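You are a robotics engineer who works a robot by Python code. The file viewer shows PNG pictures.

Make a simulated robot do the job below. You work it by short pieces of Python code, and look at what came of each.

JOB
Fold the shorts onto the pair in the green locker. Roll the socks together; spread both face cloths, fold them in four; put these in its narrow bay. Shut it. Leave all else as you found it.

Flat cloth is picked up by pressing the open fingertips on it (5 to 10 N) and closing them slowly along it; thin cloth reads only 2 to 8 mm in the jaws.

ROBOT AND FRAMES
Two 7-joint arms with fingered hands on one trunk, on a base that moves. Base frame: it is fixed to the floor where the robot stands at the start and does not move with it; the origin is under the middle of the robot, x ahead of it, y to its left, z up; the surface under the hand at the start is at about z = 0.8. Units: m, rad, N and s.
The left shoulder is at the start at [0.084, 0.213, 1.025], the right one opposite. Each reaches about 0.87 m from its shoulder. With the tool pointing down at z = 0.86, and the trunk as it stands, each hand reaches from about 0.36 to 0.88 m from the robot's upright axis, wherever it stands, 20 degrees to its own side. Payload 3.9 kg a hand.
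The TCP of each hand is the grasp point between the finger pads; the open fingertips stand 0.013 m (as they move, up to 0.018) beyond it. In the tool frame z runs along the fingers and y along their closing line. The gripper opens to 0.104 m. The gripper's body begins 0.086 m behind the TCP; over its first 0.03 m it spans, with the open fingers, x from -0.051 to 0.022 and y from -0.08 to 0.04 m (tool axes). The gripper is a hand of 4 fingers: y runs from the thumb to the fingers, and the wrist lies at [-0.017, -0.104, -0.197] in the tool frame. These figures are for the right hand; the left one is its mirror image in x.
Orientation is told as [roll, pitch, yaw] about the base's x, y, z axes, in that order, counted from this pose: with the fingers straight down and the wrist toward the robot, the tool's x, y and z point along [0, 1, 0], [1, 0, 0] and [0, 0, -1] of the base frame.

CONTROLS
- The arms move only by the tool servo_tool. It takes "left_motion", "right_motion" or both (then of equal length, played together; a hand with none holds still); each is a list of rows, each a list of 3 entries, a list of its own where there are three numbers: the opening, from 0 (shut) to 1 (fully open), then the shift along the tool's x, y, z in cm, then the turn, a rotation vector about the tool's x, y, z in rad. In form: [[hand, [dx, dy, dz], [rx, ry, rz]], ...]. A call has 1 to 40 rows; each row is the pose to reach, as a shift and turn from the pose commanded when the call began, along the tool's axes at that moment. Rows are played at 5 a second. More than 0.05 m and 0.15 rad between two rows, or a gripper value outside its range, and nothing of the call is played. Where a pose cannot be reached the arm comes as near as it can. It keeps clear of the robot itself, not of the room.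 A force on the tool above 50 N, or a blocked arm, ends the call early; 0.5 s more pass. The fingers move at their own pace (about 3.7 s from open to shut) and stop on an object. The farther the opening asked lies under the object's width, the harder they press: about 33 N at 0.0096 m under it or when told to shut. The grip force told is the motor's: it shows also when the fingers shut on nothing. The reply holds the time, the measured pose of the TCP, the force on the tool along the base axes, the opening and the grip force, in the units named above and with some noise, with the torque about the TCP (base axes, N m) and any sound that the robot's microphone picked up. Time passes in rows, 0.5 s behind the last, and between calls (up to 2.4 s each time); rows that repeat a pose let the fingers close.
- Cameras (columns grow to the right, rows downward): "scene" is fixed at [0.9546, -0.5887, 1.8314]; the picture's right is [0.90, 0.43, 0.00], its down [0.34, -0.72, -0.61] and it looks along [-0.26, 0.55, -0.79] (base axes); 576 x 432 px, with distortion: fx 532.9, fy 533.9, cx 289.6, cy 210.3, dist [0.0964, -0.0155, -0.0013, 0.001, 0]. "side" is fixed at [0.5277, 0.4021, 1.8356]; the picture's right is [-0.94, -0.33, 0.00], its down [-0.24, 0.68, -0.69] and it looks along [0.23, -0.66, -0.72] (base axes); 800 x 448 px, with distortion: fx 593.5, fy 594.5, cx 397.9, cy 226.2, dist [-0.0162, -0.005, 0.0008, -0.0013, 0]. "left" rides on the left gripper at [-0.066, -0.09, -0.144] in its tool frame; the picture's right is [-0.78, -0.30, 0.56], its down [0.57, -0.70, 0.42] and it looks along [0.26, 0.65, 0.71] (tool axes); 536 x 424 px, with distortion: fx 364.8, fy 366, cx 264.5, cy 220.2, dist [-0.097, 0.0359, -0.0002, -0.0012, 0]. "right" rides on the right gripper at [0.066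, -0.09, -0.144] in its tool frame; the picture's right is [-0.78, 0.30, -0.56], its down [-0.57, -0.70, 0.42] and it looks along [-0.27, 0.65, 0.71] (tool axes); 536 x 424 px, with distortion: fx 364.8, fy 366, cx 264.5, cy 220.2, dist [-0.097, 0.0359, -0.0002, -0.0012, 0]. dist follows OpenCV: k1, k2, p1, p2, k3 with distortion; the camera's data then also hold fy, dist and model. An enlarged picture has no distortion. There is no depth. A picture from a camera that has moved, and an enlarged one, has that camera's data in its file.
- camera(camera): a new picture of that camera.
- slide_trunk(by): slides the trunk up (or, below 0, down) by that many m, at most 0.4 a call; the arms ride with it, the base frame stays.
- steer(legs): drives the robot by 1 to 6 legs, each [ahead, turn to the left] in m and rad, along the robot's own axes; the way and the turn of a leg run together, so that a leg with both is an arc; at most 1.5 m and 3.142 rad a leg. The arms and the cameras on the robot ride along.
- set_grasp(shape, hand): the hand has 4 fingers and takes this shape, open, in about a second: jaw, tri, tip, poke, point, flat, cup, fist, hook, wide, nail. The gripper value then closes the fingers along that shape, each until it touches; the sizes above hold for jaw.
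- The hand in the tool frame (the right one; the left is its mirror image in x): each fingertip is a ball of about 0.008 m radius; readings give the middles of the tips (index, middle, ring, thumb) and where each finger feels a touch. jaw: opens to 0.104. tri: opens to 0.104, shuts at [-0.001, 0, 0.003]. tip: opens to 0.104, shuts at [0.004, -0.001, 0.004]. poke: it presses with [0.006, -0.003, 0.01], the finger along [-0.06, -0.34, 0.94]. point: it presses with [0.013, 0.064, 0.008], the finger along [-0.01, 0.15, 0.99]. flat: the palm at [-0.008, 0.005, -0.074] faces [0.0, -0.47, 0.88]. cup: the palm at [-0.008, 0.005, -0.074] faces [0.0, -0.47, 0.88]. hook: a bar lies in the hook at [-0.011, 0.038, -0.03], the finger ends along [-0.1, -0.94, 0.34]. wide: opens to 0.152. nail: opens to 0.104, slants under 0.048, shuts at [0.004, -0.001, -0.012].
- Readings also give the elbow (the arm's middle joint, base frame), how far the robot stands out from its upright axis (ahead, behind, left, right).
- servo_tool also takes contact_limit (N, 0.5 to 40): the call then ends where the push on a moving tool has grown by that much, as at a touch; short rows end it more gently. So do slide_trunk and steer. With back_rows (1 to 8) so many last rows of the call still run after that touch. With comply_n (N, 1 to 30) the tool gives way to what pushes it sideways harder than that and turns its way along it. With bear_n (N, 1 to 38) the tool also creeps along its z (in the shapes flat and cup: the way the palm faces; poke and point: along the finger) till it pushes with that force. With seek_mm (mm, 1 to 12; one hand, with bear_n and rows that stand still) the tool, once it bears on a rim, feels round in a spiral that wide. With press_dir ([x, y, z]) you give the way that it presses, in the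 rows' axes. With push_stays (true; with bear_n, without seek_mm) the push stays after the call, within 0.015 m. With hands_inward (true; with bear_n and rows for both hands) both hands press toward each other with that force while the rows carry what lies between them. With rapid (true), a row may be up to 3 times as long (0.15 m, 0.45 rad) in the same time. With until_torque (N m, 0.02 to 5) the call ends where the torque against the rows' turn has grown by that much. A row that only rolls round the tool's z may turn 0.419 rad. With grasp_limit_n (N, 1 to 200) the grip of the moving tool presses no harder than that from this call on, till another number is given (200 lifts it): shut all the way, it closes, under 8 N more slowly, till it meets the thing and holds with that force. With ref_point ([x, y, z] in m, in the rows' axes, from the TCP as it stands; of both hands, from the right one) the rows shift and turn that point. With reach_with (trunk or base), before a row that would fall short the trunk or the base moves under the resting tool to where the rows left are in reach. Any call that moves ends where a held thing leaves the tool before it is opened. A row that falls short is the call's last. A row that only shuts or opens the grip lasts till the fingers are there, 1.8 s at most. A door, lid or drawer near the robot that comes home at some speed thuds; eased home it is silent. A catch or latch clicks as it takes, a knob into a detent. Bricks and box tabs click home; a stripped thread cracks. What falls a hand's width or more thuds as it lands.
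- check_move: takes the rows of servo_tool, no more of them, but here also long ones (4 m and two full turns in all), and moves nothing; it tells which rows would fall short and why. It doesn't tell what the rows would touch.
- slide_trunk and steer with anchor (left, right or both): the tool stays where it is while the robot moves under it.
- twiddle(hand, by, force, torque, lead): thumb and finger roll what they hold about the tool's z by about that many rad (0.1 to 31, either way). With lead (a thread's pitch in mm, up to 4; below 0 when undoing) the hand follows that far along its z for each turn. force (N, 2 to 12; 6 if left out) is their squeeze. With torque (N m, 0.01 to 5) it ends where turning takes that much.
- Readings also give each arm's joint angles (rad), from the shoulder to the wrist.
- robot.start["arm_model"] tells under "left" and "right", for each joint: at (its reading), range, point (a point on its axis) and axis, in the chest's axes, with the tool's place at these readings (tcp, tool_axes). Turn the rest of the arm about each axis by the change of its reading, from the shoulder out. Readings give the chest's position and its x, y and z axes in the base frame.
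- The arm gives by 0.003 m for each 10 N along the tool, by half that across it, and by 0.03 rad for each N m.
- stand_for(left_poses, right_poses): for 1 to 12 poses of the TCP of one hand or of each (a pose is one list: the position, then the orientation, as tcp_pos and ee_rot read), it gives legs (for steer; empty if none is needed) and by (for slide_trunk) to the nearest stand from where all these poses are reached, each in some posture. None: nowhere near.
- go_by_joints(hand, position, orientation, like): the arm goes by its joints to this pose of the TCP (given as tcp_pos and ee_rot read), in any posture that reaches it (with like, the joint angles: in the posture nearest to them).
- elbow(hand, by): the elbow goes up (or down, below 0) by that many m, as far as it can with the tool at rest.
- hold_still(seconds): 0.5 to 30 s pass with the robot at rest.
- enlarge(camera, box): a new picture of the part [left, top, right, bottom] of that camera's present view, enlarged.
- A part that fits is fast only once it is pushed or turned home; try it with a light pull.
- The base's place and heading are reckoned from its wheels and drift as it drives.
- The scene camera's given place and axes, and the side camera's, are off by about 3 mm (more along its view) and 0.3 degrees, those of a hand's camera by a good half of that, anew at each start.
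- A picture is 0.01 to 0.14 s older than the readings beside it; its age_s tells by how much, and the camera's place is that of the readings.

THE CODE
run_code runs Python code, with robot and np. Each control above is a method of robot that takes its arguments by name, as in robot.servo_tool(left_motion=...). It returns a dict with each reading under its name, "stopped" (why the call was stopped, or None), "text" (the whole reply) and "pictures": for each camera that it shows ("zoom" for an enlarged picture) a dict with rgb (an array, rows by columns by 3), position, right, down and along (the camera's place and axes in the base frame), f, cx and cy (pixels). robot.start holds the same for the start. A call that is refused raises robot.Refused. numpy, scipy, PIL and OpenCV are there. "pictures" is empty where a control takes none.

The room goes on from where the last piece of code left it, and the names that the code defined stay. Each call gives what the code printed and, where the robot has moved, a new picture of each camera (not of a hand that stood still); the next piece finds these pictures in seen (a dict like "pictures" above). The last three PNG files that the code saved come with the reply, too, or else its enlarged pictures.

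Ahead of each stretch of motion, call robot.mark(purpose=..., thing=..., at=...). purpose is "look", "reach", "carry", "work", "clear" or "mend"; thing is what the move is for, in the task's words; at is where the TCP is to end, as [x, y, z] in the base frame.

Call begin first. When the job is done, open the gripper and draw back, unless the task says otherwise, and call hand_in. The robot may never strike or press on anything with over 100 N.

Request:
begin()

```text
The code runs in /workdir/runs/start0.
time: 0.0
left_tcp_pos: [0.5581, 0.0771, 1.2653]
left_ee_rot: [0.002, 0.002, -0.004]
left_wrist_force: [0.0, 0.0, 0.0]
left_moment: [0.0, 0.0, 0.0]
left_width: 0.1038
left_gripper_force: 0.1
left_shape: jaw
left_fingertips: [[-0.0119, 0.0592, 0.0032], [0.012, 0.0601, 0.0039], [0.0351, 0.0598, -0.0004], [-0.0001, -0.0596, 0.0016]]
left_joint angles: [2.375, 0.902, -1.381, 1.225, 1.782, -1.716, 0.859]
left_elbow: [0.2569, 0.291, 1.2448]
right_tcp_pos: [0.4886, -0.3095, 1.2599]
right_ee_rot: [-0.002, -0.005, 0.002]
right_wrist_force: [0.0, 0.0, 0.0]
right_moment: [0.0, 0.0, 0.0]
right_width: 0.1038
right_gripper_force: 0.1
right_shape: jaw
right_fingertips: [[0.0122, 0.0591, 0.0032], [-0.011, 0.06, 0.0039], [-0.0347, 0.0591, -0.0005], [-0.0004, -0.0601, 0.0008]]
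right_joint angles: [2.576, 1.504, -1.662, 1.529, 1.906, -1.712, 0.555]
right_elbow: [0.1541, -0.4269, 1.208]
trunk travel left (down, up): [-0.444, 0.496]
robot x, y, heading: [0.0022, -0.003, 0.001]
stands out: [0.64, 0.24, 0.36, 0.5]
chest position: [0.0001, 0.0, 0.991]
chest axes: [[1.0, 0.0, -0.0002], [0.0, 1.0, 0.0001], [0.0002, -0.0001, 1.0]]
at 0 s; pictures: scene, right, left, side
```

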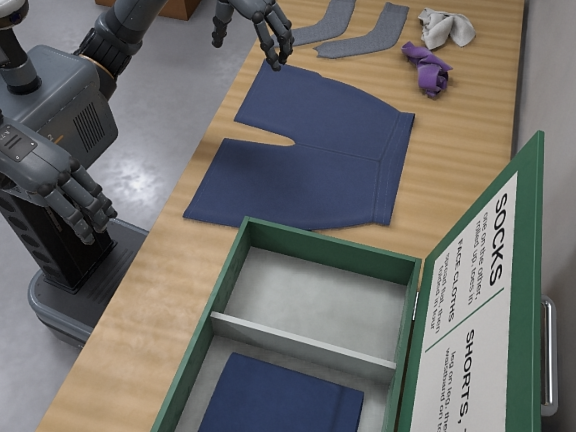

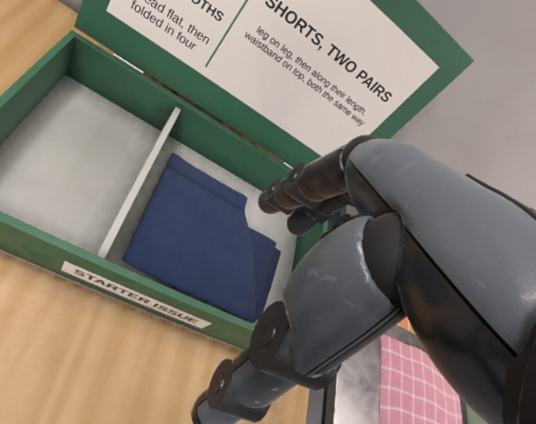

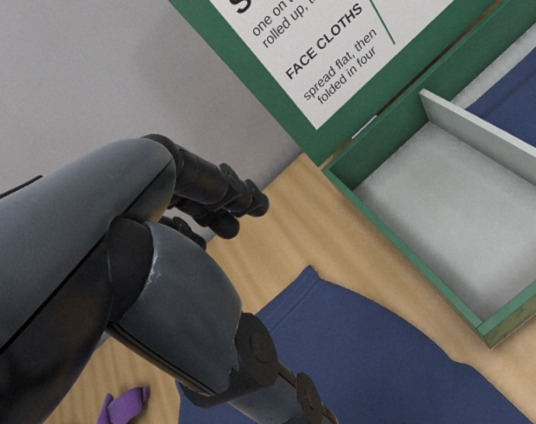

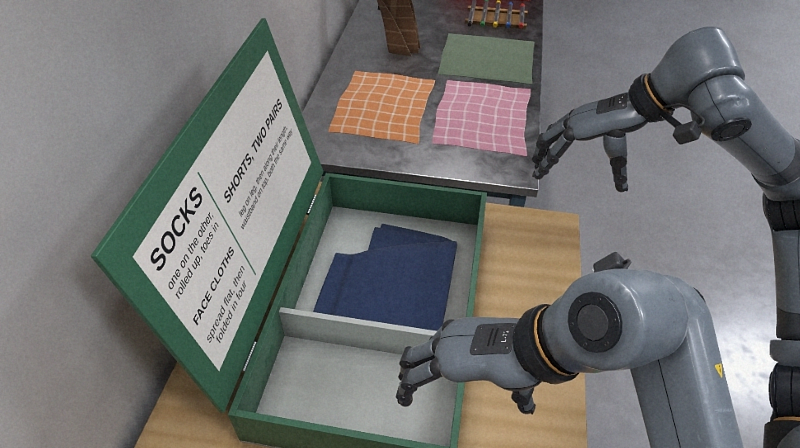

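```python
import numpy as np, cv2, json
from PIL import Image
print(robot.start.keys())
for k,v in robot.start['pictures'].items():
    print(k, {kk:(vv if kk!='rgb' else vv.shape) for kk,vv in v.items()})
print(json.dumps(robot.start['arm_model'],default=str)[:3000])
r=robot.enlarge(camera='side',box=[80,10,340,420]); Image.fromarray(r['pictures']['zoom']['rgb']).save('a.png')
print({kk:(vv if kk!='rgb' else vv.shape) for kk,vv in r['pictures']['zoom'].items()})
r=robot.enlarge(camera='side',box=[270,160,510,360]); Image.fromarray(r['pictures']['zoom']['rgb']).save('b.png')
r=robot.enlarge(camera='scene',box=[160,0,500,255]); Image.fromarray(r['pictures']['zoom']['rgb']).save('c.png')
```

```text
dict_keys(['stopped', 'text', 'time', 'left_tcp_pos', 'left_ee_rot', 'left_wrist_force', 'left_moment', 'left_width', 'left_gripper_force', 'left_shape', 'left_fingertips', 'left_joint angles', 'left_elbow', 'right_tcp_pos', 'right_ee_rot', 'right_wrist_force', 'right_moment', 'right_width', 'right_gripper_force', 'right_shape', 'right_fingertips', 'right_joint angles', 'right_elbow', 'trunk travel left (down, up)', 'robot x, y, heading', 'stands out', 'chest position', 'chest axes', 'pictures', 'arm_model'])
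scene {'position': array([ 0.9546, -0.5887,  1.8314]), 'right': array([0.9043, 0.4269, 0.    ]), 'down': array([ 0.3381, -0.7162, -0.6105]), 'along': array([-0.2606,  0.5521, -0.792 ]), 'f': 532.9, 'cx': 289.6, 'cy': 210.3, 'fy': 533.9, 'dist': array([ 0.0964, -0.0155, -0.0013,  0.001 ,  0.    ]), 'model': 'radial', 'age_s': 0.051, 'rgb': (432, 576, 3)}
right {'position': array([ 0.3979, -0.2438,  1.4034]), 'right': array([ 0.2938, -0.7731,  0.5621]), 'down': array([-0.6981, -0.5752, -0.4264]), 'along': array([ 0.653 , -0.2671, -0.7087]), 'f': 364.8, 'cx': 264.5, 'cy': 220.2, 'fy': 366.0, 'dist': array([-0.097 ,  0.0359, -0.0002, -0.0012,  0.    ]), 'model': 'radial', 'age_s': 0.019, 'rgb': (424, 536, 3)}
left {'position': array([0.4681, 0.0114, 1.4099]), 'right': array([-0.3005, -0.7746, -0.5566]), 'down': array([-0.6994,  0.5757, -0.4236]), 'along': array([ 0.6485,  0.2619, -0.7147]), 'f': 364.8, 'cx': 264.5, 'cy': 220.2, 'fy': 366.0, 'dist': array([-0.097 ,  0.0359, -0.0002, -0.0012,  0.    ]), 'model': 'radial', 'age_s': 0.019, 'rgb': (424, 536, 3)}
side {'position': array([0.5277, 0.4021, 1.8356]), 'right': array([-0.9449, -0.3275,  0.    ]), 'down': array([-0.2359,  0.6808, -0.6934]), 'along': array([ 0.2271, -0.6552, -0.7205]), 'f': 593.5, 'cx': 397.9, 'cy': 226.2, 'fy': 594.5, 'dist': array([-0.0162, -0.005 ,  0.0008, -0.0013,  0.    ]), 'model': 'radial', 'age_s': 0.054, 'rgb': (448, 800, 3)}
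{"left": {"at": [2.37487, 0.90164, -1.37986, 1.22505, 1.78285, -1.71479, 0.85835], "range": [[-1.15192, 2.96706], [-0.40143, 2.56563], [-2.56563, 2.56563], [0.03491, 2.51327], [-2.86234, 2.86234], [-2.00713, 2.00713], [-3.00197, 3.00197]], "point": [[0.0698, 0.1536, 0.0001], [0.0841, 0.2127, 0.0338], [0.1337, 0.2444, 0.0975], [0.2568, 0.2906, 0.2543], [0.317, 0.2283, 0.3269], [0.4536, 0.0941, 0.4713], [0.4866, 0.094, 0.4273]], "axis": [[0.0001, -0.9554, -0.2954], [-0.7203, -0.205, 0.6627], [-0.5718, -0.3653, -0.7346], [0.7818, 0.0288, -0.6229], [-0.4278, 0.7516, -0.5021], [-0.608, -0.6503, -0.4554], [-0.6005, 0.0014, 0.7997]], "slides": [false, false, false, false, false, false, false], "tcp": [0.5576, 0.0771, 0.2745], "tool_axes": [[0.0043, 1.0, 0.0015], [1.0, -0.0043, -0.0017], [-0.0017, 0.0015, -1.0]]}, "right": {"at": [2.57628, 1.50535, -1.66208, 1.52873, 1.9066, -1.71269, 0.55432], "range": [[-1.15192, 2.96706], [-0.40143, 2.56563], [-2.56563, 2.56563], [0.03491, 2.51327], [-2.86234, 2.86234], [-2.00713, 2.00713], [-3.00197, 3.00197]], "point": [[0.0698, -0.1535, 0.0001], [0.0808, -0.2118, 0.0363], [0.0974, -0.2814, 0.0853], [0.1533, -0.4274, 0.2173], [0.2218, -0.3949, 0.3012], [0.3827, -0.3258, 0.4651], [0.416, -0.3259, 0.4214]], "axis": [[-0.0001, -0.9553, 0.2956], [0.8446, -0.1583, -0.5115], [0.1913, -0.803, 0.5644], [-0.7954, 0.2101, 0.5685], [0.5826, 0.5235, 0.6217], [0.4197, -0.8489, 0.3214], [0.6066, -0.0011, -0.795]], "slides": [false, false, false, false, false, false, false], "tcp": [0.4883, -0.3093, 0.2691], "tool_axes": [[-0.0014, 1.0, -0.0024], [1.0, 0.0014, 0.006], [0.006, -0.0024, -1.0]]}}
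{'position': array([0.5277, 0.4021, 1.8356]), 'right': array([-0.9449, -0.3275,  0.    ]), 'down': array([-0.2359,  0.6808, -0.6934]), 'along': array([ 0.2271, -0.6552, -0.7205]), 'f': 645.5, 'cx': 448.8, 'cy': 236.5, 'age_s': 0.054, 'rgb': (448, 800, 3)}
at 0 s; pictures: a.png, b.png, c.png
```

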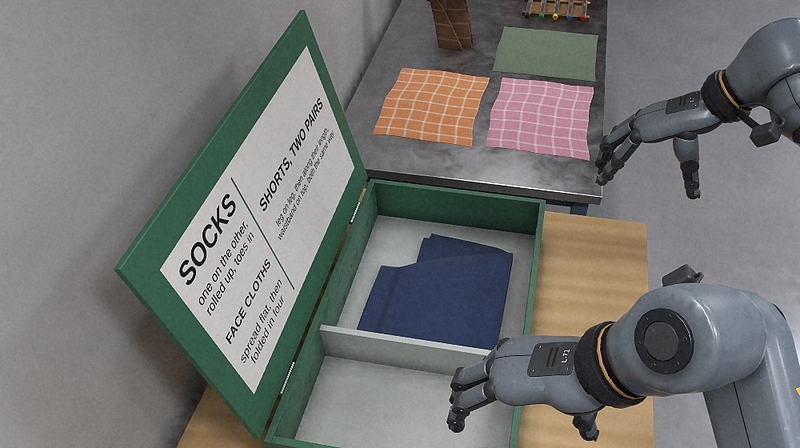

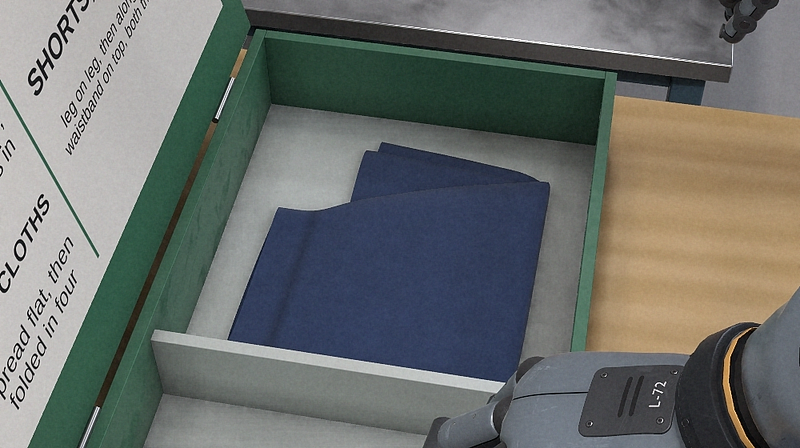

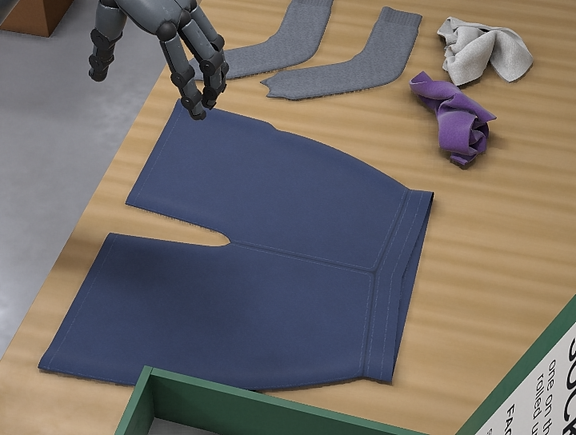

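```python
Z={}
def zoom(cam,box,name):
    r=robot.enlarge(camera=cam,box=box); p=r['pictures']['zoom']; Z[name]=p
    Image.fromarray(p['rgb']).save(name+'.png'); return p
zoom('side',[110,50,320,380],'a')
zoom('scene',[280,0,490,110],'b')
zoom('right',[60,0,440,330],'c')
```

```text
at 0 s; pictures: a.png, b.png, c.png
```

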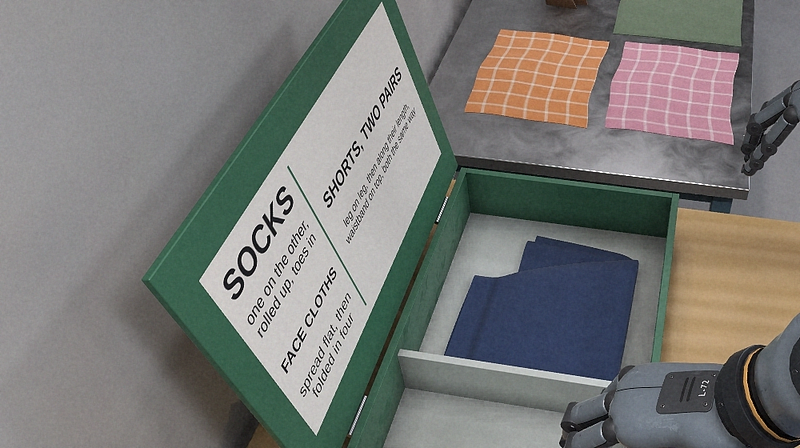

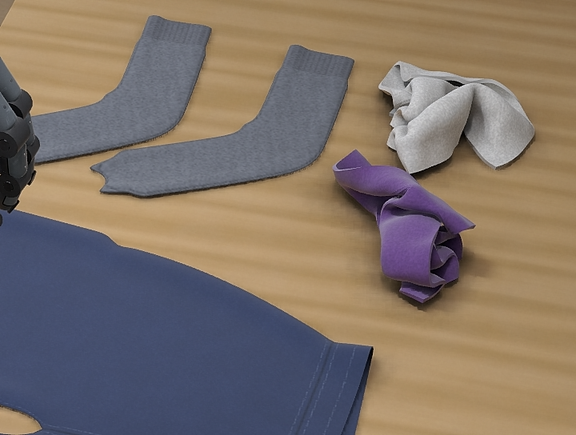

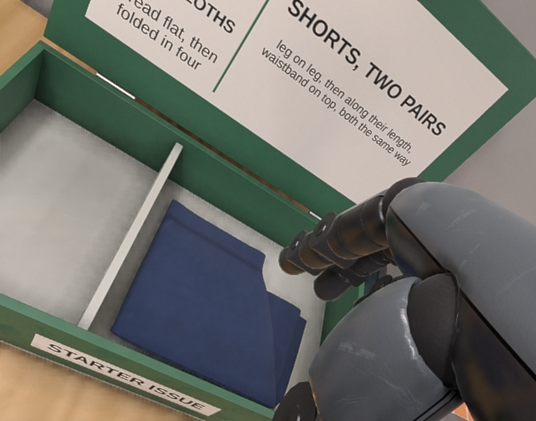

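```python
def Kof(p):
    return np.array([[p['f'],0,p['cx']],[0,p.get('fy',p['f']),p['cy']],[0,0,1.]])
def Dof(p):
    return np.array(p.get('dist',np.zeros(5)),float)
def Rof(p):
    return np.array([p['right'],p['down'],p['along']],float)
def proj(p,X):
    X=np.atleast_2d(np.array(X,float))
    c=(X-p['position'])@Rof(p).T
    x=c[:,0]/c[:,2];y=c[:,1]/c[:,2]
    k1,k2,p1,p2,k3=Dof(p)
    r2=x*x+y*y; s=1+k1*r2+k2*r2**2+k3*r2**3
    xd=x*s+2*p1*x*y+p2*(r2+2*x*x); yd=y*s+p1*(r2+2*y*y)+2*p2*x*y
    uv=np.stack([p['f']*xd+p['cx'],p.get('fy',p['f'])*yd+p['cy']],1)
    uv[(c[:,2]<0.02)|(r2>1.6)]=-1e4
    return uv
def ray(p,uv):
    n=cv2.undistortPoints(np.array([[uv]],float),Kof(p),Dof(p))[0,0]
    d=np.array([n[0],n[1],1.])@Rof(p); return d/np.linalg.norm(d)
def hit(p,uv,z=0.8):
    d=ray(p,uv); t=(z-p['position'][2])/d[2]; return p['position']+t*d
def tri(*obs):
    A=np.zeros((3,3));b=np.zeros(3)
    for p,uv in obs:
        d=ray(p,uv);M=np.eye(3)-np.outer(d,d);A+=M;b+=M@p['position']
    X=np.linalg.solve(A,b)
    return X,[float(np.linalg.norm(np.cross(X-p['position'],ray(p,uv)))) for p,uv in obs]
def ortho(p,x0,x1,y0,y1,z=0.8,res=0.001,grid=0.05,name=None):
    # picture: up = +x, left = +y
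    xs=np.arange(x1,x0,-res);ys=np.arange(y1,y0,-res)
    Y,X=np.meshgrid(ys,xs)
    uv=proj(p,np.stack([X.ravel(),Y.ravel(),np.full(X.size,z)],1)).astype(np.float32)
    im=cv2.remap(p['rgb'],uv[:,0].reshape(X.shape),uv[:,1].reshape(X.shape),cv2.INTER_CUBIC)
    im=np.ascontiguousarray(im)
    if grid:
        ov=im.copy()
        for x in np.arange(np.ceil(x0/grid)*grid,x1,grid):
            r=int(round((x1-x)/res)); cv2.line(ov,(0,r),(im.shape[1],r),(255,255,255),1)
        for y in np.arange(np.ceil(y0/grid)*grid,y1,grid):
            c=int(round((y1-y)/res)); cv2.line(ov,(c,0),(c,im.shape[0]),(255,255,255),1)
        im=cv2.addWeighted(im,0.8,ov,0.2,0)
        for x in np.arange(np.ceil(x0/grid)*grid,x1,grid):
            r=int(round((x1-x)/res)); cv2.putText(im,'%.2f'%x,(2,r-2),0,0.38,(255,255,0),1)
        for y in np.arange(np.ceil(y0/grid)*grid,y1,grid):
            c=int(round((y1-y)/res)); cv2.putText(im,'%.2f'%y,(c-14,12),0,0.38,(255,255,0),1)
    if name: Image.fromarray(im).save(name+'.png')
    return im
P0=robot.start['pictures']
ortho(P0['scene'],0.25,1.05,-0.5,1.1,res=0.00125,name='a')
ortho(P0['side'],0.25,1.05,-1.2,0.2,res=0.00125,name='b')
```

```text
at 0 s; pictures: a.png, b.png
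```

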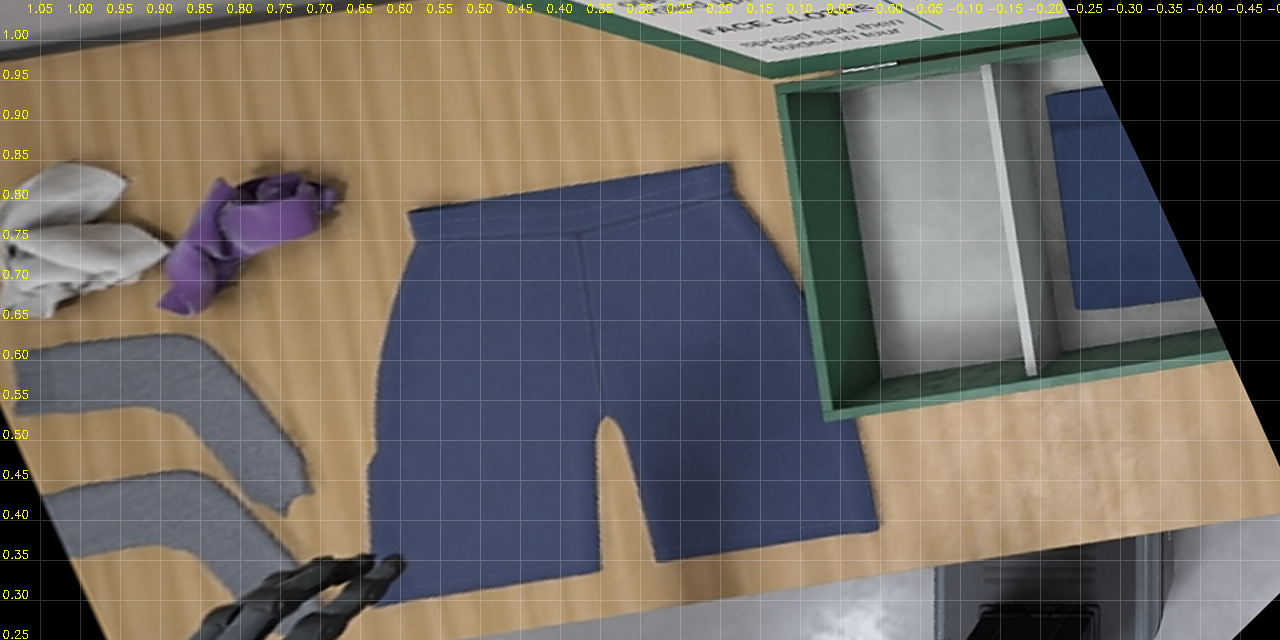

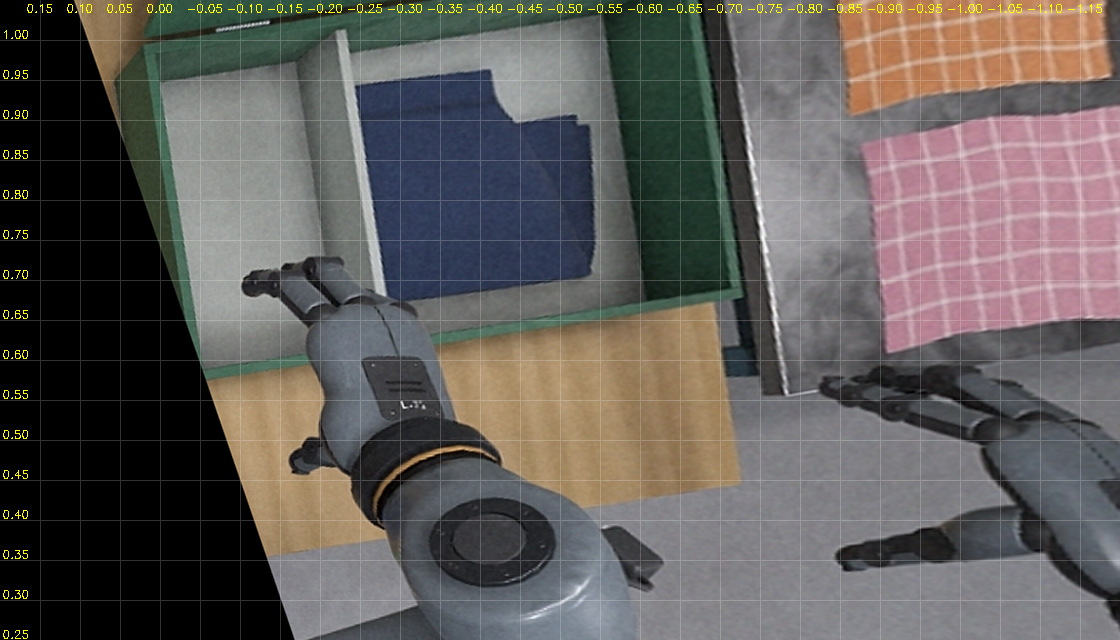

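```python
zoom('scene',[170,180,450,390],'a')
zoom('left',[230,150,536,392],'b')
zoom('scene',[0,120,260,400],'c')
```

```text
at 0 s; pictures: a.png, b.png, c.png
```

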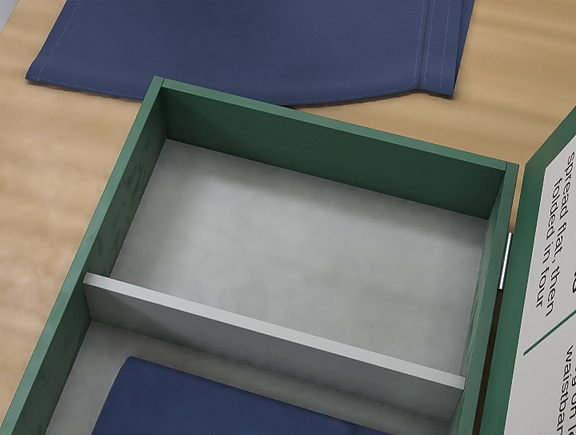

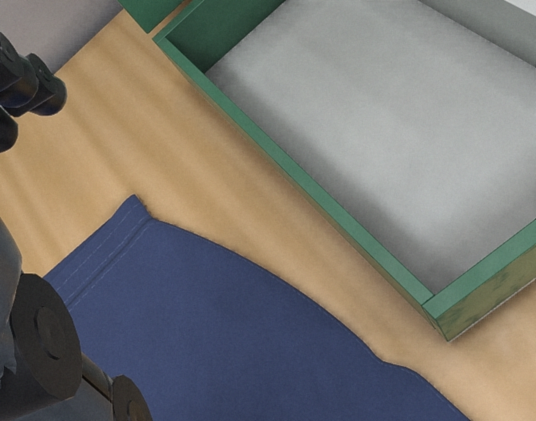

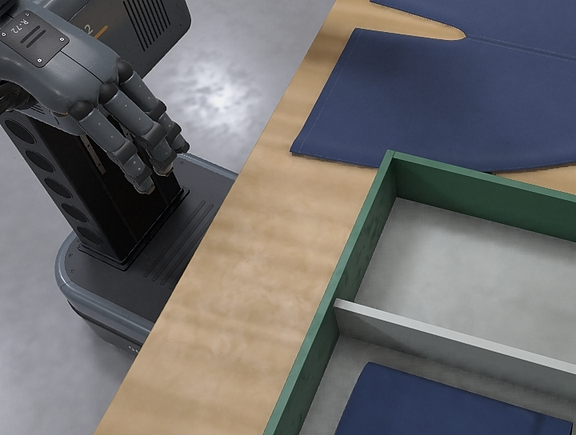

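```python
np.set_printoptions(precision=4,suppress=True,linewidth=160)
sa,lb,sc=Z['a'],Z['b'],Z['c']
print('waist corner',tri((sa,(454,97)),(lb,(134,195))))
print('rim FL',tri((sa,(155,76)),(lb,(438,319))))
print('rim BL',tri((sa,(518,165)),(lb,(153,39)),(P0['side'],(229,414)),(P0['right'],(74,31))))
print('floor BL',tri((sa,(489,220)),(lb,(204,73))))
print('bottom FL',hit(lb,(447,342),0.8))
print('div back',tri((sa,(465,378)),(P0['side'],(280,307)),(P0['left'],(423,89))))
print('lid top left',tri((P0['scene'],(541,131)),(P0['side'],(93,256))))
print('lid top right',tri((P0['right'],(473,61)),(P0['side'],(264,18))))
for n,uv in dict(BR=(326,174),FR=(487,192),BL=(229,414)).items():
    print(n,[hit(P0['side'],uv,z) for z in (0.89,0.9)])
zoom('scene',[440,120,576,432],'a')
zoom('side',[80,180,330,448],'b')
zoom('side',[220,0,420,230],'c')
```

```text
waist corner (array([0.8508, 0.1846, 0.803 ]), [0.0025388838330014023, 0.0025388838330013307])
rim FL (array([ 0.5667, -0.0015,  0.906 ]), [0.004249218774512006, 0.004249218774512099])
rim BL (array([0.9469, 0.0552, 0.9035]), [0.0034389230815817504, 0.0036561270974599254, 0.0030137951439147635, 0.005367994768672228])
floor BL (array([0.9346, 0.0366, 0.8147]), [0.0059522066946287415, 0.0059522066946285975])
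bottom FL [ 0.5657 -0.002   0.8   ]
div back (array([ 0.9665, -0.1735,  0.8954]), [0.004851390651167951, 0.0031191272499995937, 0.007530138824748659])
lid top left (array([1.0381, 0.0728, 1.2859]), [0.00041397803534254477, 0.00041397803534258087])
lid top right (array([ 1.1294, -0.5417,  1.2887]), [0.0014622570431068417, 0.0014622570431070715])
BR [array([ 1.0471, -0.5661,  0.89  ]), array([ 1.0416, -0.5558,  0.9   ])]
FR [array([ 0.6648, -0.6311,  0.89  ]), array([ 0.6634, -0.6202,  0.9   ])]
BL [array([0.9519, 0.0534, 0.89  ]), array([0.9474, 0.0571, 0.9   ])]
at 0 s; pictures: a.png, b.png, c.png
```

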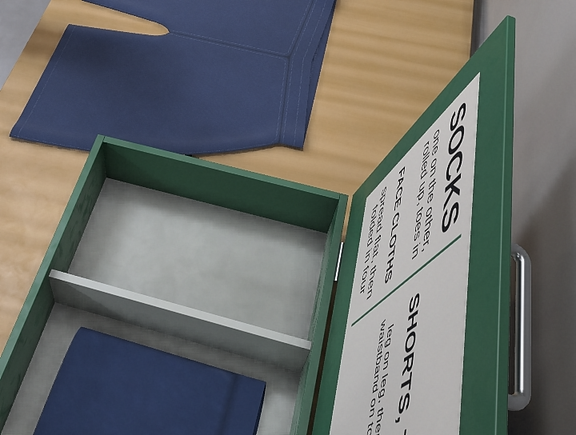

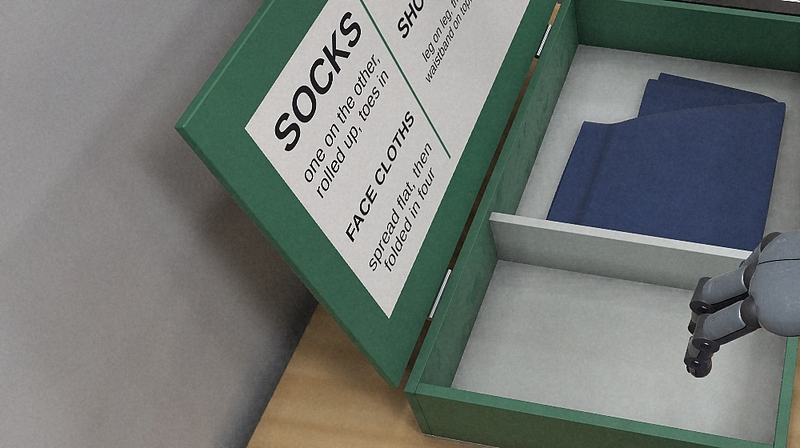

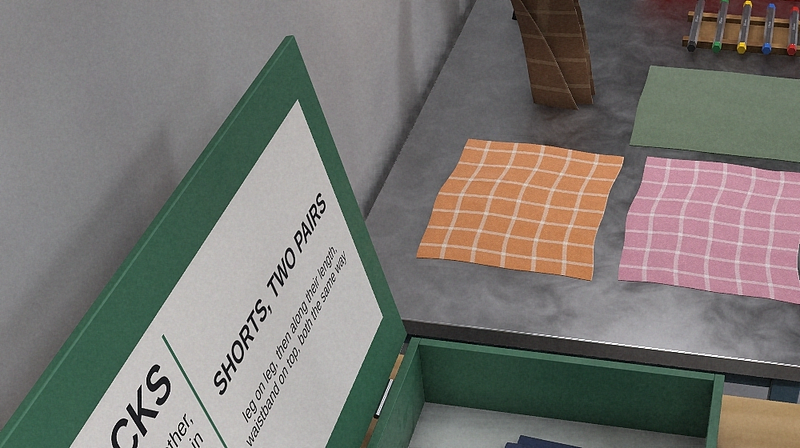

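```python
from scipy.spatial.transform import Rotation as Rot, Slerp
from scipy.optimize import least_squares
TH=np.radians(8.6)
def Rz(a): return Rot.from_euler('z',a).as_matrix()
RT=Rz(TH)
def W(u,v,z): return RT@np.array([u,v,z],float)      # table -> base
def T(p): return RT.T@np.array(p,float)               # base -> table
def hT(p,uv,z=0.8): return T(hit(p,uv,z))
R0=np.array([[0,1,0],[1,0,0],[0,0,-1.]]).T
def rpy2R(rpy): return Rot.from_euler('xyz',rpy).as_matrix()@R0
def R2rpy(R): return Rot.from_matrix(R@R0.T).as_euler('xyz')
AM=robot.start['arm_model']
def rod(a,t):
    K=np.array([[0,-a[2],a[1]],[a[2],0,-a[0]],[-a[1],a[0],0]]);return np.eye(3)+np.sin(t)*K+(1-np.cos(t))*K@K
MD={h:dict(at=np.array(AM[h]['at']),rng=np.array(AM[h]['range']),pt=np.array(AM[h]['point']),ax=np.array(AM[h]['axis'])/np.linalg.norm(AM[h]['axis'],axis=1)[:,None],tcp=np.array(AM[h]['tcp']),R=np.array(AM[h]['tool_axes']).T) for h in AM}
def fk(h,q):
    m=MD[h];R=np.eye(3);t=np.zeros(3);pts=[];axs=[]
    for i in range(7):
        pts.append(R@m['pt'][i]+t);axs.append(R@m['ax'][i])
        Ri=rod(m['ax'][i],q[i]-m['at'][i]); t=t+R@(m['pt'][i]-Ri@m['pt'][i]); R=R@Ri
    return R@m['tcp']+t,R@m['R'],np.array(pts),np.array(axs)
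def ik(h,p,R,q0,it=60):
    m=MD[h];q=np.array(q0,float);lo=m['rng'][:,0]+0.04;hi=m['rng'][:,1]-0.04
    for k in range(it):
        pp,RR,pts,axs=fk(h,q)
        e=np.r_[p-pp,0.3*Rot.from_matrix(R@RR.T).as_rotvec()]
        if np.linalg.norm(e)<2e-4: break
        J=np.vstack([np.cross(axs,pp-pts).T,0.3*axs.T])
        free=np.ones(7,bool)
        for _ in range(3):
            Jf=J*free
            dq=Jf.T@np.linalg.solve(Jf@Jf.T+1e-4*np.eye(6),e)
            bad=((q>=hi-1e-6)&(dq>0))|((q<=lo+1e-6)&(dq<0))
            if not bad.any():break
            free&=~bad
        n=np.abs(dq).max()
        if n>0.25:dq*=0.25/n
        q=np.clip(q+dq,lo,hi)
    return q,np.linalg.norm(e)
def orthoT(p,u0,u1,v0,v1,z=0.8,res=0.001,grid=0.05,name=None):
    pp=dict(p)
    for k in('position','right','down','along'): pp[k]=T(p[k])
    return ortho(pp,u0,u1,v0,v1,z,res,grid,name)
s=P0['scene']
def sym(uvR,uvL):
    f=lambda x:np.r_[proj(s,[x[0],-x[1],x[2]])[0]-uvR,proj(s,[x[0],x[1],x[2]])[0]-uvL]
    r=least_squares(f,[0.1,0.1,0.8]);return r.x,r.fun
print('chest bottom',sym(np.array([84,171]),np.array([117,133])))
print('chest top',sym(np.array([52,122]),np.array([97,72])))
print('base', [hit(s,(28,280),z) for z in (0.15,0.2,0.25)],[hit(s,(80,340),z) for z in (0.15,0.2,0.25)],[hit(s,(148,232),z) for z in (0.15,0.2,0.25)])
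print('column',[hit(s,(74,292),z) for z in (0.2,0.25)],[hit(s,(115,243),z) for z in (0.2,0.25)])
print('box',T(hit(s,(187,20),0)),T(hit(s,(135,10),0)))
print(T([0.5667,-0.0015,0.906]),T([0.9469,0.0552,0.9]),T([1.0416,-0.5558,0.9]),T([0.6634,-0.6202,0.9]),T([1.0381,0.0728,1.2859]),T([1.1294,-0.5417,1.2887]))
for h in('left','right'):
    print(h,fk(h,MD[h]['at'])[0],fk(h,np.zeros(7))[2])
orthoT(P0['scene'],0.3,1.15,-0.5,1.1,res=0.00125,name='a')
a=orthoT(P0['scene'],0.5,1.0,-0.75,-0.05,z=0.83,res=0.00125)
b=orthoT(P0['side'],0.5,1.0,-0.75,-0.05,z=0.83,res=0.00125)
c=orthoT(P0['right'],0.5,1.0,-0.75,-0.05,z=0.83,res=0.00125)
Image.fromarray(np.vstack([np.hstack([a,b]),np.hstack([c,c*0])])).save('b.png')
```

```text
chest bottom (array([0.2031, 0.0629, 0.9426]), array([-0.8719, -0.8411,  0.9295,  0.887 ]))
chest top (array([0.1956, 0.0768, 1.099 ]), array([-2.0992, -2.3145,  2.2943,  2.4843]))
base [array([-0.3053, -0.0958,  0.15  ]), array([-0.2678, -0.1104,  0.2   ]), array([-0.2303, -0.1251,  0.25  ])] [array([ 0.0054, -0.2016,  0.15  ]), array([ 0.0337, -0.2131,  0.2   ]), array([ 0.0619, -0.2246,  0.25  ])] [array([-0.0455,  0.2561,  0.15  ]), array([-0.0158,  0.2309,  0.2   ]), array([0.014 , 0.2058, 0.25  ])]
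column [array([-0.097 , -0.0832,  0.2   ]), array([-0.0648, -0.0987,  0.25  ])] [array([-0.0954,  0.1392,  0.2   ]), array([-0.0632,  0.1169,  0.25  ])]
box [-0.5279  1.7999  0.    ] [-0.8575  1.7977  0.    ]
[ 0.5601 -0.0862  0.906 ] [ 0.9445 -0.087   0.9   ] [ 0.9468 -0.7053  0.9   ] [ 0.5632 -0.7124  0.9   ] [ 1.0373 -0.0833  1.2859] [ 1.0357 -0.7045  1.2887]
left [0.5576 0.0771 0.2745] [[ 0.0698  0.1536  0.0001]
 [ 0.0697  0.2231  0.0001]
 [ 0.0697  0.2231 -0.0866]
 [ 0.0996  0.2232 -0.2891]
 [ 0.0698  0.2231 -0.3981]
 [ 0.0698  0.2846 -0.6299]
 [ 0.0698  0.2845 -0.6849]]
right [ 0.4883 -0.3093  0.2691] [[ 0.0698 -0.1535  0.0001]
 [ 0.0698 -0.223   0.0001]
 [ 0.0698 -0.2229 -0.0866]
 [ 0.0996 -0.2229 -0.2891]
 [ 0.0699 -0.2229 -0.3981]
 [ 0.07   -0.2845 -0.63  ]
 [ 0.07   -0.2845 -0.6849]]
at 0 s; pictures: a.png, b.png
```

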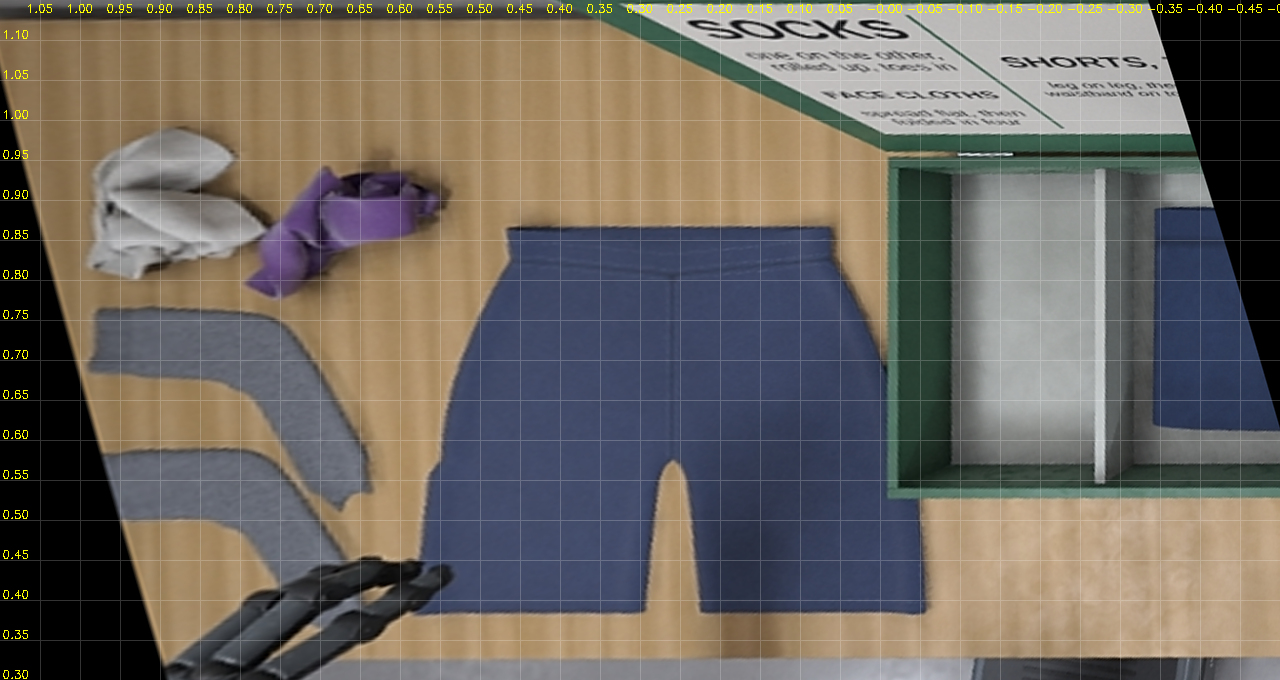

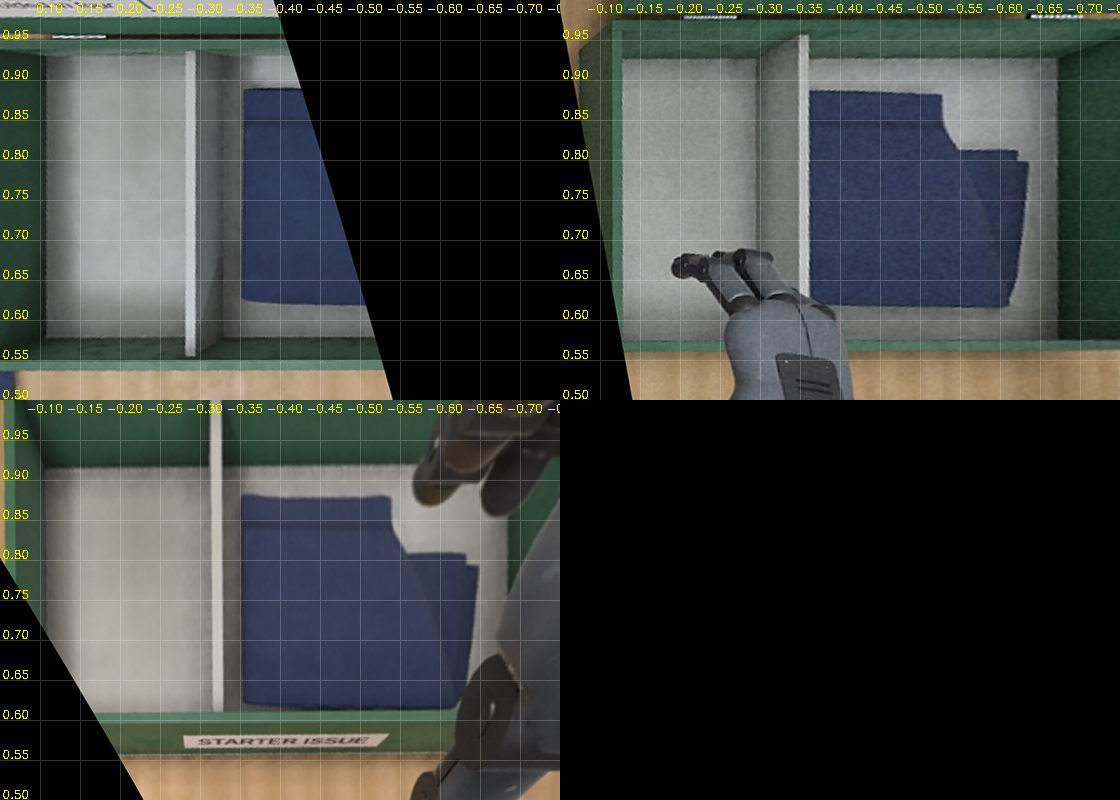

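```python
S={'r':robot.start}
def upd(r):
    if 'left_tcp_pos' in r: S['r']=r
    return r
def pose(h,r=None):
    r=r or S['r']; return np.array(r[h+'_tcp_pos'],float),rpy2R(r[h+'_ee_rot'])
def poseT(h):
    p,R=pose(h);return T(p),RT.T@R
def baseT():
    x,y,a=S['r']['robot x, y, heading'];p=T([x,y,0]);return np.array([p[0],p[1],a-TH])
def ori(yaw,pitch=0,roll=0):
    # table frame, degrees; pitch<0 lifts the fingers forward
    return Rz(np.radians(yaw))@Rot.from_euler('y',np.radians(pitch)).as_matrix()@Rot.from_euler('x',np.radians(roll)).as_matrix()@R0
def row(h,g,pT,RTt,ref=None):
    p0,Rr=ref or poseT(h)
    return [float(g),(100*Rr.T@(np.array(pT)-p0)).tolist(),Rot.from_matrix(Rr.T@RTt).as_rotvec().tolist()]
def virt(p,R,stance,dz=0):
    b=baseT();M=Rz(b[2]-np.radians(stance[2]))
    return M@(np.array(p,float)-[stance[0],stance[1],dz])+[b[0],b[1],0],M@R
def chk(L=None,Rr=None,stance=None,dz=0,g=0.5):
    kw={}
    for h,P in(('left',L),('right',Rr)):
        if P is not None:
            kw[h+'_motion']=[row(h,g,*(virt(p,R,stance,dz) if stance is not None else (p,R))) for p,R in P]
    try: return robot.check_move(**kw)
    except robot.Refused as e: return {'text':'REFUSED '+str(e)}
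def arc(t,uL=0.415,uR=0.835,rl=0.285,rr=0.165,c=0.262,k=0.8):
    a=np.pi*t
    return np.array([uL,c+rl*np.cos(a),0.815+k*rl*np.sin(a)]),np.array([uR,c+rr*np.cos(a),0.815+k*rr*np.sin(a)])
for st in [(0.12,0.15,52),(0.15,0.12,50),(0.15,0.05,50),(0.12,0.1,40),(0.15,0.15,65)]:
  for yaw in (90,75):
    ts=[0,0.125,0.25,0.375,0.5,0.625,0.75,0.875,1]
    L=[(arc(0)[0]+[0,0,.12],ori(yaw))]+[(arc(t)[0],ori(yaw)) for t in ts]
    Rr=[(arc(0)[1]+[0,0,.12],ori(yaw))]+[(arc(t)[1],ori(yaw)) for t in ts]
    r=chk(L,Rr,st);print(st,yaw,r['text'])
print(r.keys())
```

```text
(0.12, 0.15, 52) 90 left hand would fall short: row 7, 8, 9, 10 (row 7: the arm would meet the robot's body; short by 0.057 m and 0.0 rad; no clear posture reaches the last pose from here; with reach_with the robot looks for a place from which the rows are in reach)
left fingertips at the last pose, as now bent (base frame): [[0.101, -0.315, 0.812], [0.088, -0.296, 0.811], [0.073, -0.277, 0.815], [0.0, -0.379, 0.814]]
right fingertips at the last pose, as now bent (base frame): [[0.44, -0.553, 0.812], [0.455, -0.57, 0.811], [0.469, -0.59, 0.815], [0.354, -0.636, 0.814]]
(0.12, 0.15, 52) 75 left hand would fall short: row 7, 8, 9, 10 (row 7: the arm would meet the robot's body; short by 0.049 m and 0.0 rad; no clear posture reaches the last pose from here; with reach_with the robot looks for a place from which the rows are in reach)
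left fingertips at the last pose, as now bent (base frame): [[0.106, -0.33, 0.812], [0.098, -0.308, 0.811], [0.089, -0.286, 0.815], [-0.008, -0.366, 0.814]]
right fingertips at the last pose, as now bent (base frame): [[0.451, -0.565, 0.812], [0.461, -0.585, 0.811], [0.469, -0.608, 0.815], [0.346, -0.622, 0.814]]
(0.15, 0.12, 50) 90 left hand would fall short: row 7, 8, 9, 10 (row 7: the arm would meet the robot's body; short by 0.031 m and 0.0 rad; no clear posture reaches the last pose from here; with reach_with the robot looks for a place from which the rows are in reach)
left fingertips at the last pose, as now bent (base frame): [[0.116, -0.269, 0.812], [0.102, -0.251, 0.811], [0.086, -0.233, 0.815], [0.017, -0.337, 0.814]]
right fingertips at the last pose, as now bent (base frame): [[0.463, -0.495, 0.812], [0.479, -0.512, 0.811], [0.493, -0.531, 0.815], [0.38, -0.581, 0.814]]
(0.15, 0.12, 50) 75 left hand would fall short: row 7, 8, 9, 10 (row 7: the arm would meet the robot's body; short by 0.086 m and 0.0 rad; no clear posture reaches the last pose from here; with reach_with the robot looks for a place from which the rows are in reach)
left fingertips at the last pose, as now bent (base frame): [[0.122, -0.284, 0.812], [0.113, -0.263, 0.811], [0.103, -0.241, 0.815], [0.009, -0.323, 0.814]]
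right fingertips at the last pose, as now bent (base frame): [[0.474, -0.506, 0.812], [0.485, -0.527, 0.811], [0.494, -0.549, 0.815], [0.371, -0.568, 0.814]]
(0.15, 0.05, 50) 90 left hand would fall short: row 8, 9, 10 (row 8: the arm would meet the robot's body; short by 0.039 m and 0.0 rad; no clear posture reaches the last pose from here; with reach_with the robot looks for a place from which the rows are in reach)
left fingertips at the last pose, as now bent (base frame): [[0.169, -0.224, 0.812], [0.155, -0.206, 0.811], [0.14, -0.188, 0.815], [0.071, -0.292, 0.814]]
right fingertips at the last pose, as now bent (base frame): [[0.517, -0.45, 0.812], [0.532, -0.467, 0.811], [0.547, -0.486, 0.815], [0.433, -0.536, 0.814]]
(0.15, 0.05, 50) 75 left hand would fall short: row 8, 9, 10 (row 8: the arm would meet the robot's body; short by 0.036 m and 0.0 rad; no clear posture reaches the last pose from here; it does with the base -0.3 m ahead and 0.0 to the left; with reach_with the robot looks for a place from which the rows are in reach)
right hand would fall short: row 10 (row 10: the arm would meet the other arm; short by 0.018 m and 0.0 rad; another posture of the arm reaches the last pose; with reach_with the robot looks for a place from which the rows are in reach)
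left fingertips at the last pose, as now bent (base frame): [[0.175, -0.239, 0.812], [0.166, -0.218, 0.811], [0.156, -0.196, 0.815], [0.062, -0.278, 0.814]]
right fingertips at the last pose, as now bent (base frame): [[0.528, -0.461, 0.812], [0.538, -0.482, 0.811], [0.547, -0.504, 0.815], [0.425, -0.522, 0.814]]
(0.12, 0.1, 40) 90 left hand would fall short: row 8, 9, 10 (row 8: the arm would meet the robot's body; short by 0.057 m and 0.0 rad; no clear posture reaches the last pose from here; with reach_with the robot looks for a place from which the rows are in reach)
left fingertips at the last pose, as now bent (base frame): [[0.196, -0.249, 0.812], [0.179, -0.234, 0.811], [0.161, -0.218, 0.815], [0.111, -0.333, 0.814]]
right fingertips at the last pose, as now bent (base frame): [[0.577, -0.412, 0.812], [0.596, -0.426, 0.811], [0.613, -0.442, 0.815], [0.51, -0.51, 0.814]]
(0.12, 0.1, 40) 75 left hand would fall short: row 8, 9, 10 (row 8: the arm would meet the robot's body; short by 0.038 m and 0.0 rad; no clear posture reaches the last pose from here; with reach_with the robot looks for a place from which the rows are in reach)
left fingertips at the last pose, as now bent (base frame): [[0.204, -0.263, 0.812], [0.192, -0.243, 0.811], [0.178, -0.224, 0.815], [0.1, -0.321, 0.814]]
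right fingertips at the last pose, as now bent (base frame): [[0.59, -0.421, 0.812], [0.604, -0.439, 0.811], [0.617, -0.459, 0.815], [0.499, -0.499, 0.814]]
(0.15, 0.15, 65) 90 left hand would fall short: row 6, 7, 8, 9, 10 (row 6: the arm would meet the robot's body; short by 0.011 m and 0.0 rad; no clear posture reaches the last pose from here; with reach_with the robot looks for a place from which the rows are in reach)
left fingertips at the last pose, as now bent (base frame): [[0.016, -0.302, 0.812], [0.007, -0.281, 0.811], [-0.003, -0.259, 0.815], [-0.097, -0.342, 0.814]]
right fingertips at the last pose, as now bent (base frame): [[0.293, -0.61, 0.812], [0.303, -0.631, 0.811], [0.313, -0.653, 0.815], [0.19, -0.671, 0.814]]
(0.15, 0.15, 65) 75 left hand would fall short: row 7, 8, 9, 10 (row 7: the arm would meet the other arm; short by 0.109 m and 0.0 rad; no clear posture reaches the last pose from here; with reach_with the robot looks for a place from which the rows are in reach)
right hand would fall short: row 8, 9, 10 (row 8: joint 2 at its end (1 is at the shoulder); short by 0.034 m and 0.0 rad; another posture of the arm reaches the last pose; with reach_with the robot looks for a place from which the rows are in reach)
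left fingertips at the last pose, as now bent (base frame): [[0.018, -0.318, 0.812], [0.015, -0.295, 0.811], [0.01, -0.271, 0.815], [-0.102, -0.327, 0.814]]
right fingertips at the last pose, as now bent (base frame): [[0.3, -0.624, 0.812], [0.305, -0.646, 0.811], [0.309, -0.67, 0.815], [0.185, -0.656, 0.814]]
dict_keys(['stopped', 'text', 'left hand would fall short', 'right hand would fall short', 'left fingertips at the last pose, as now bent (base frame)', 'right fingertips at the last pose, as now bent (base frame)', 'pictures'])
at 0 s; pictures: scene, side
```

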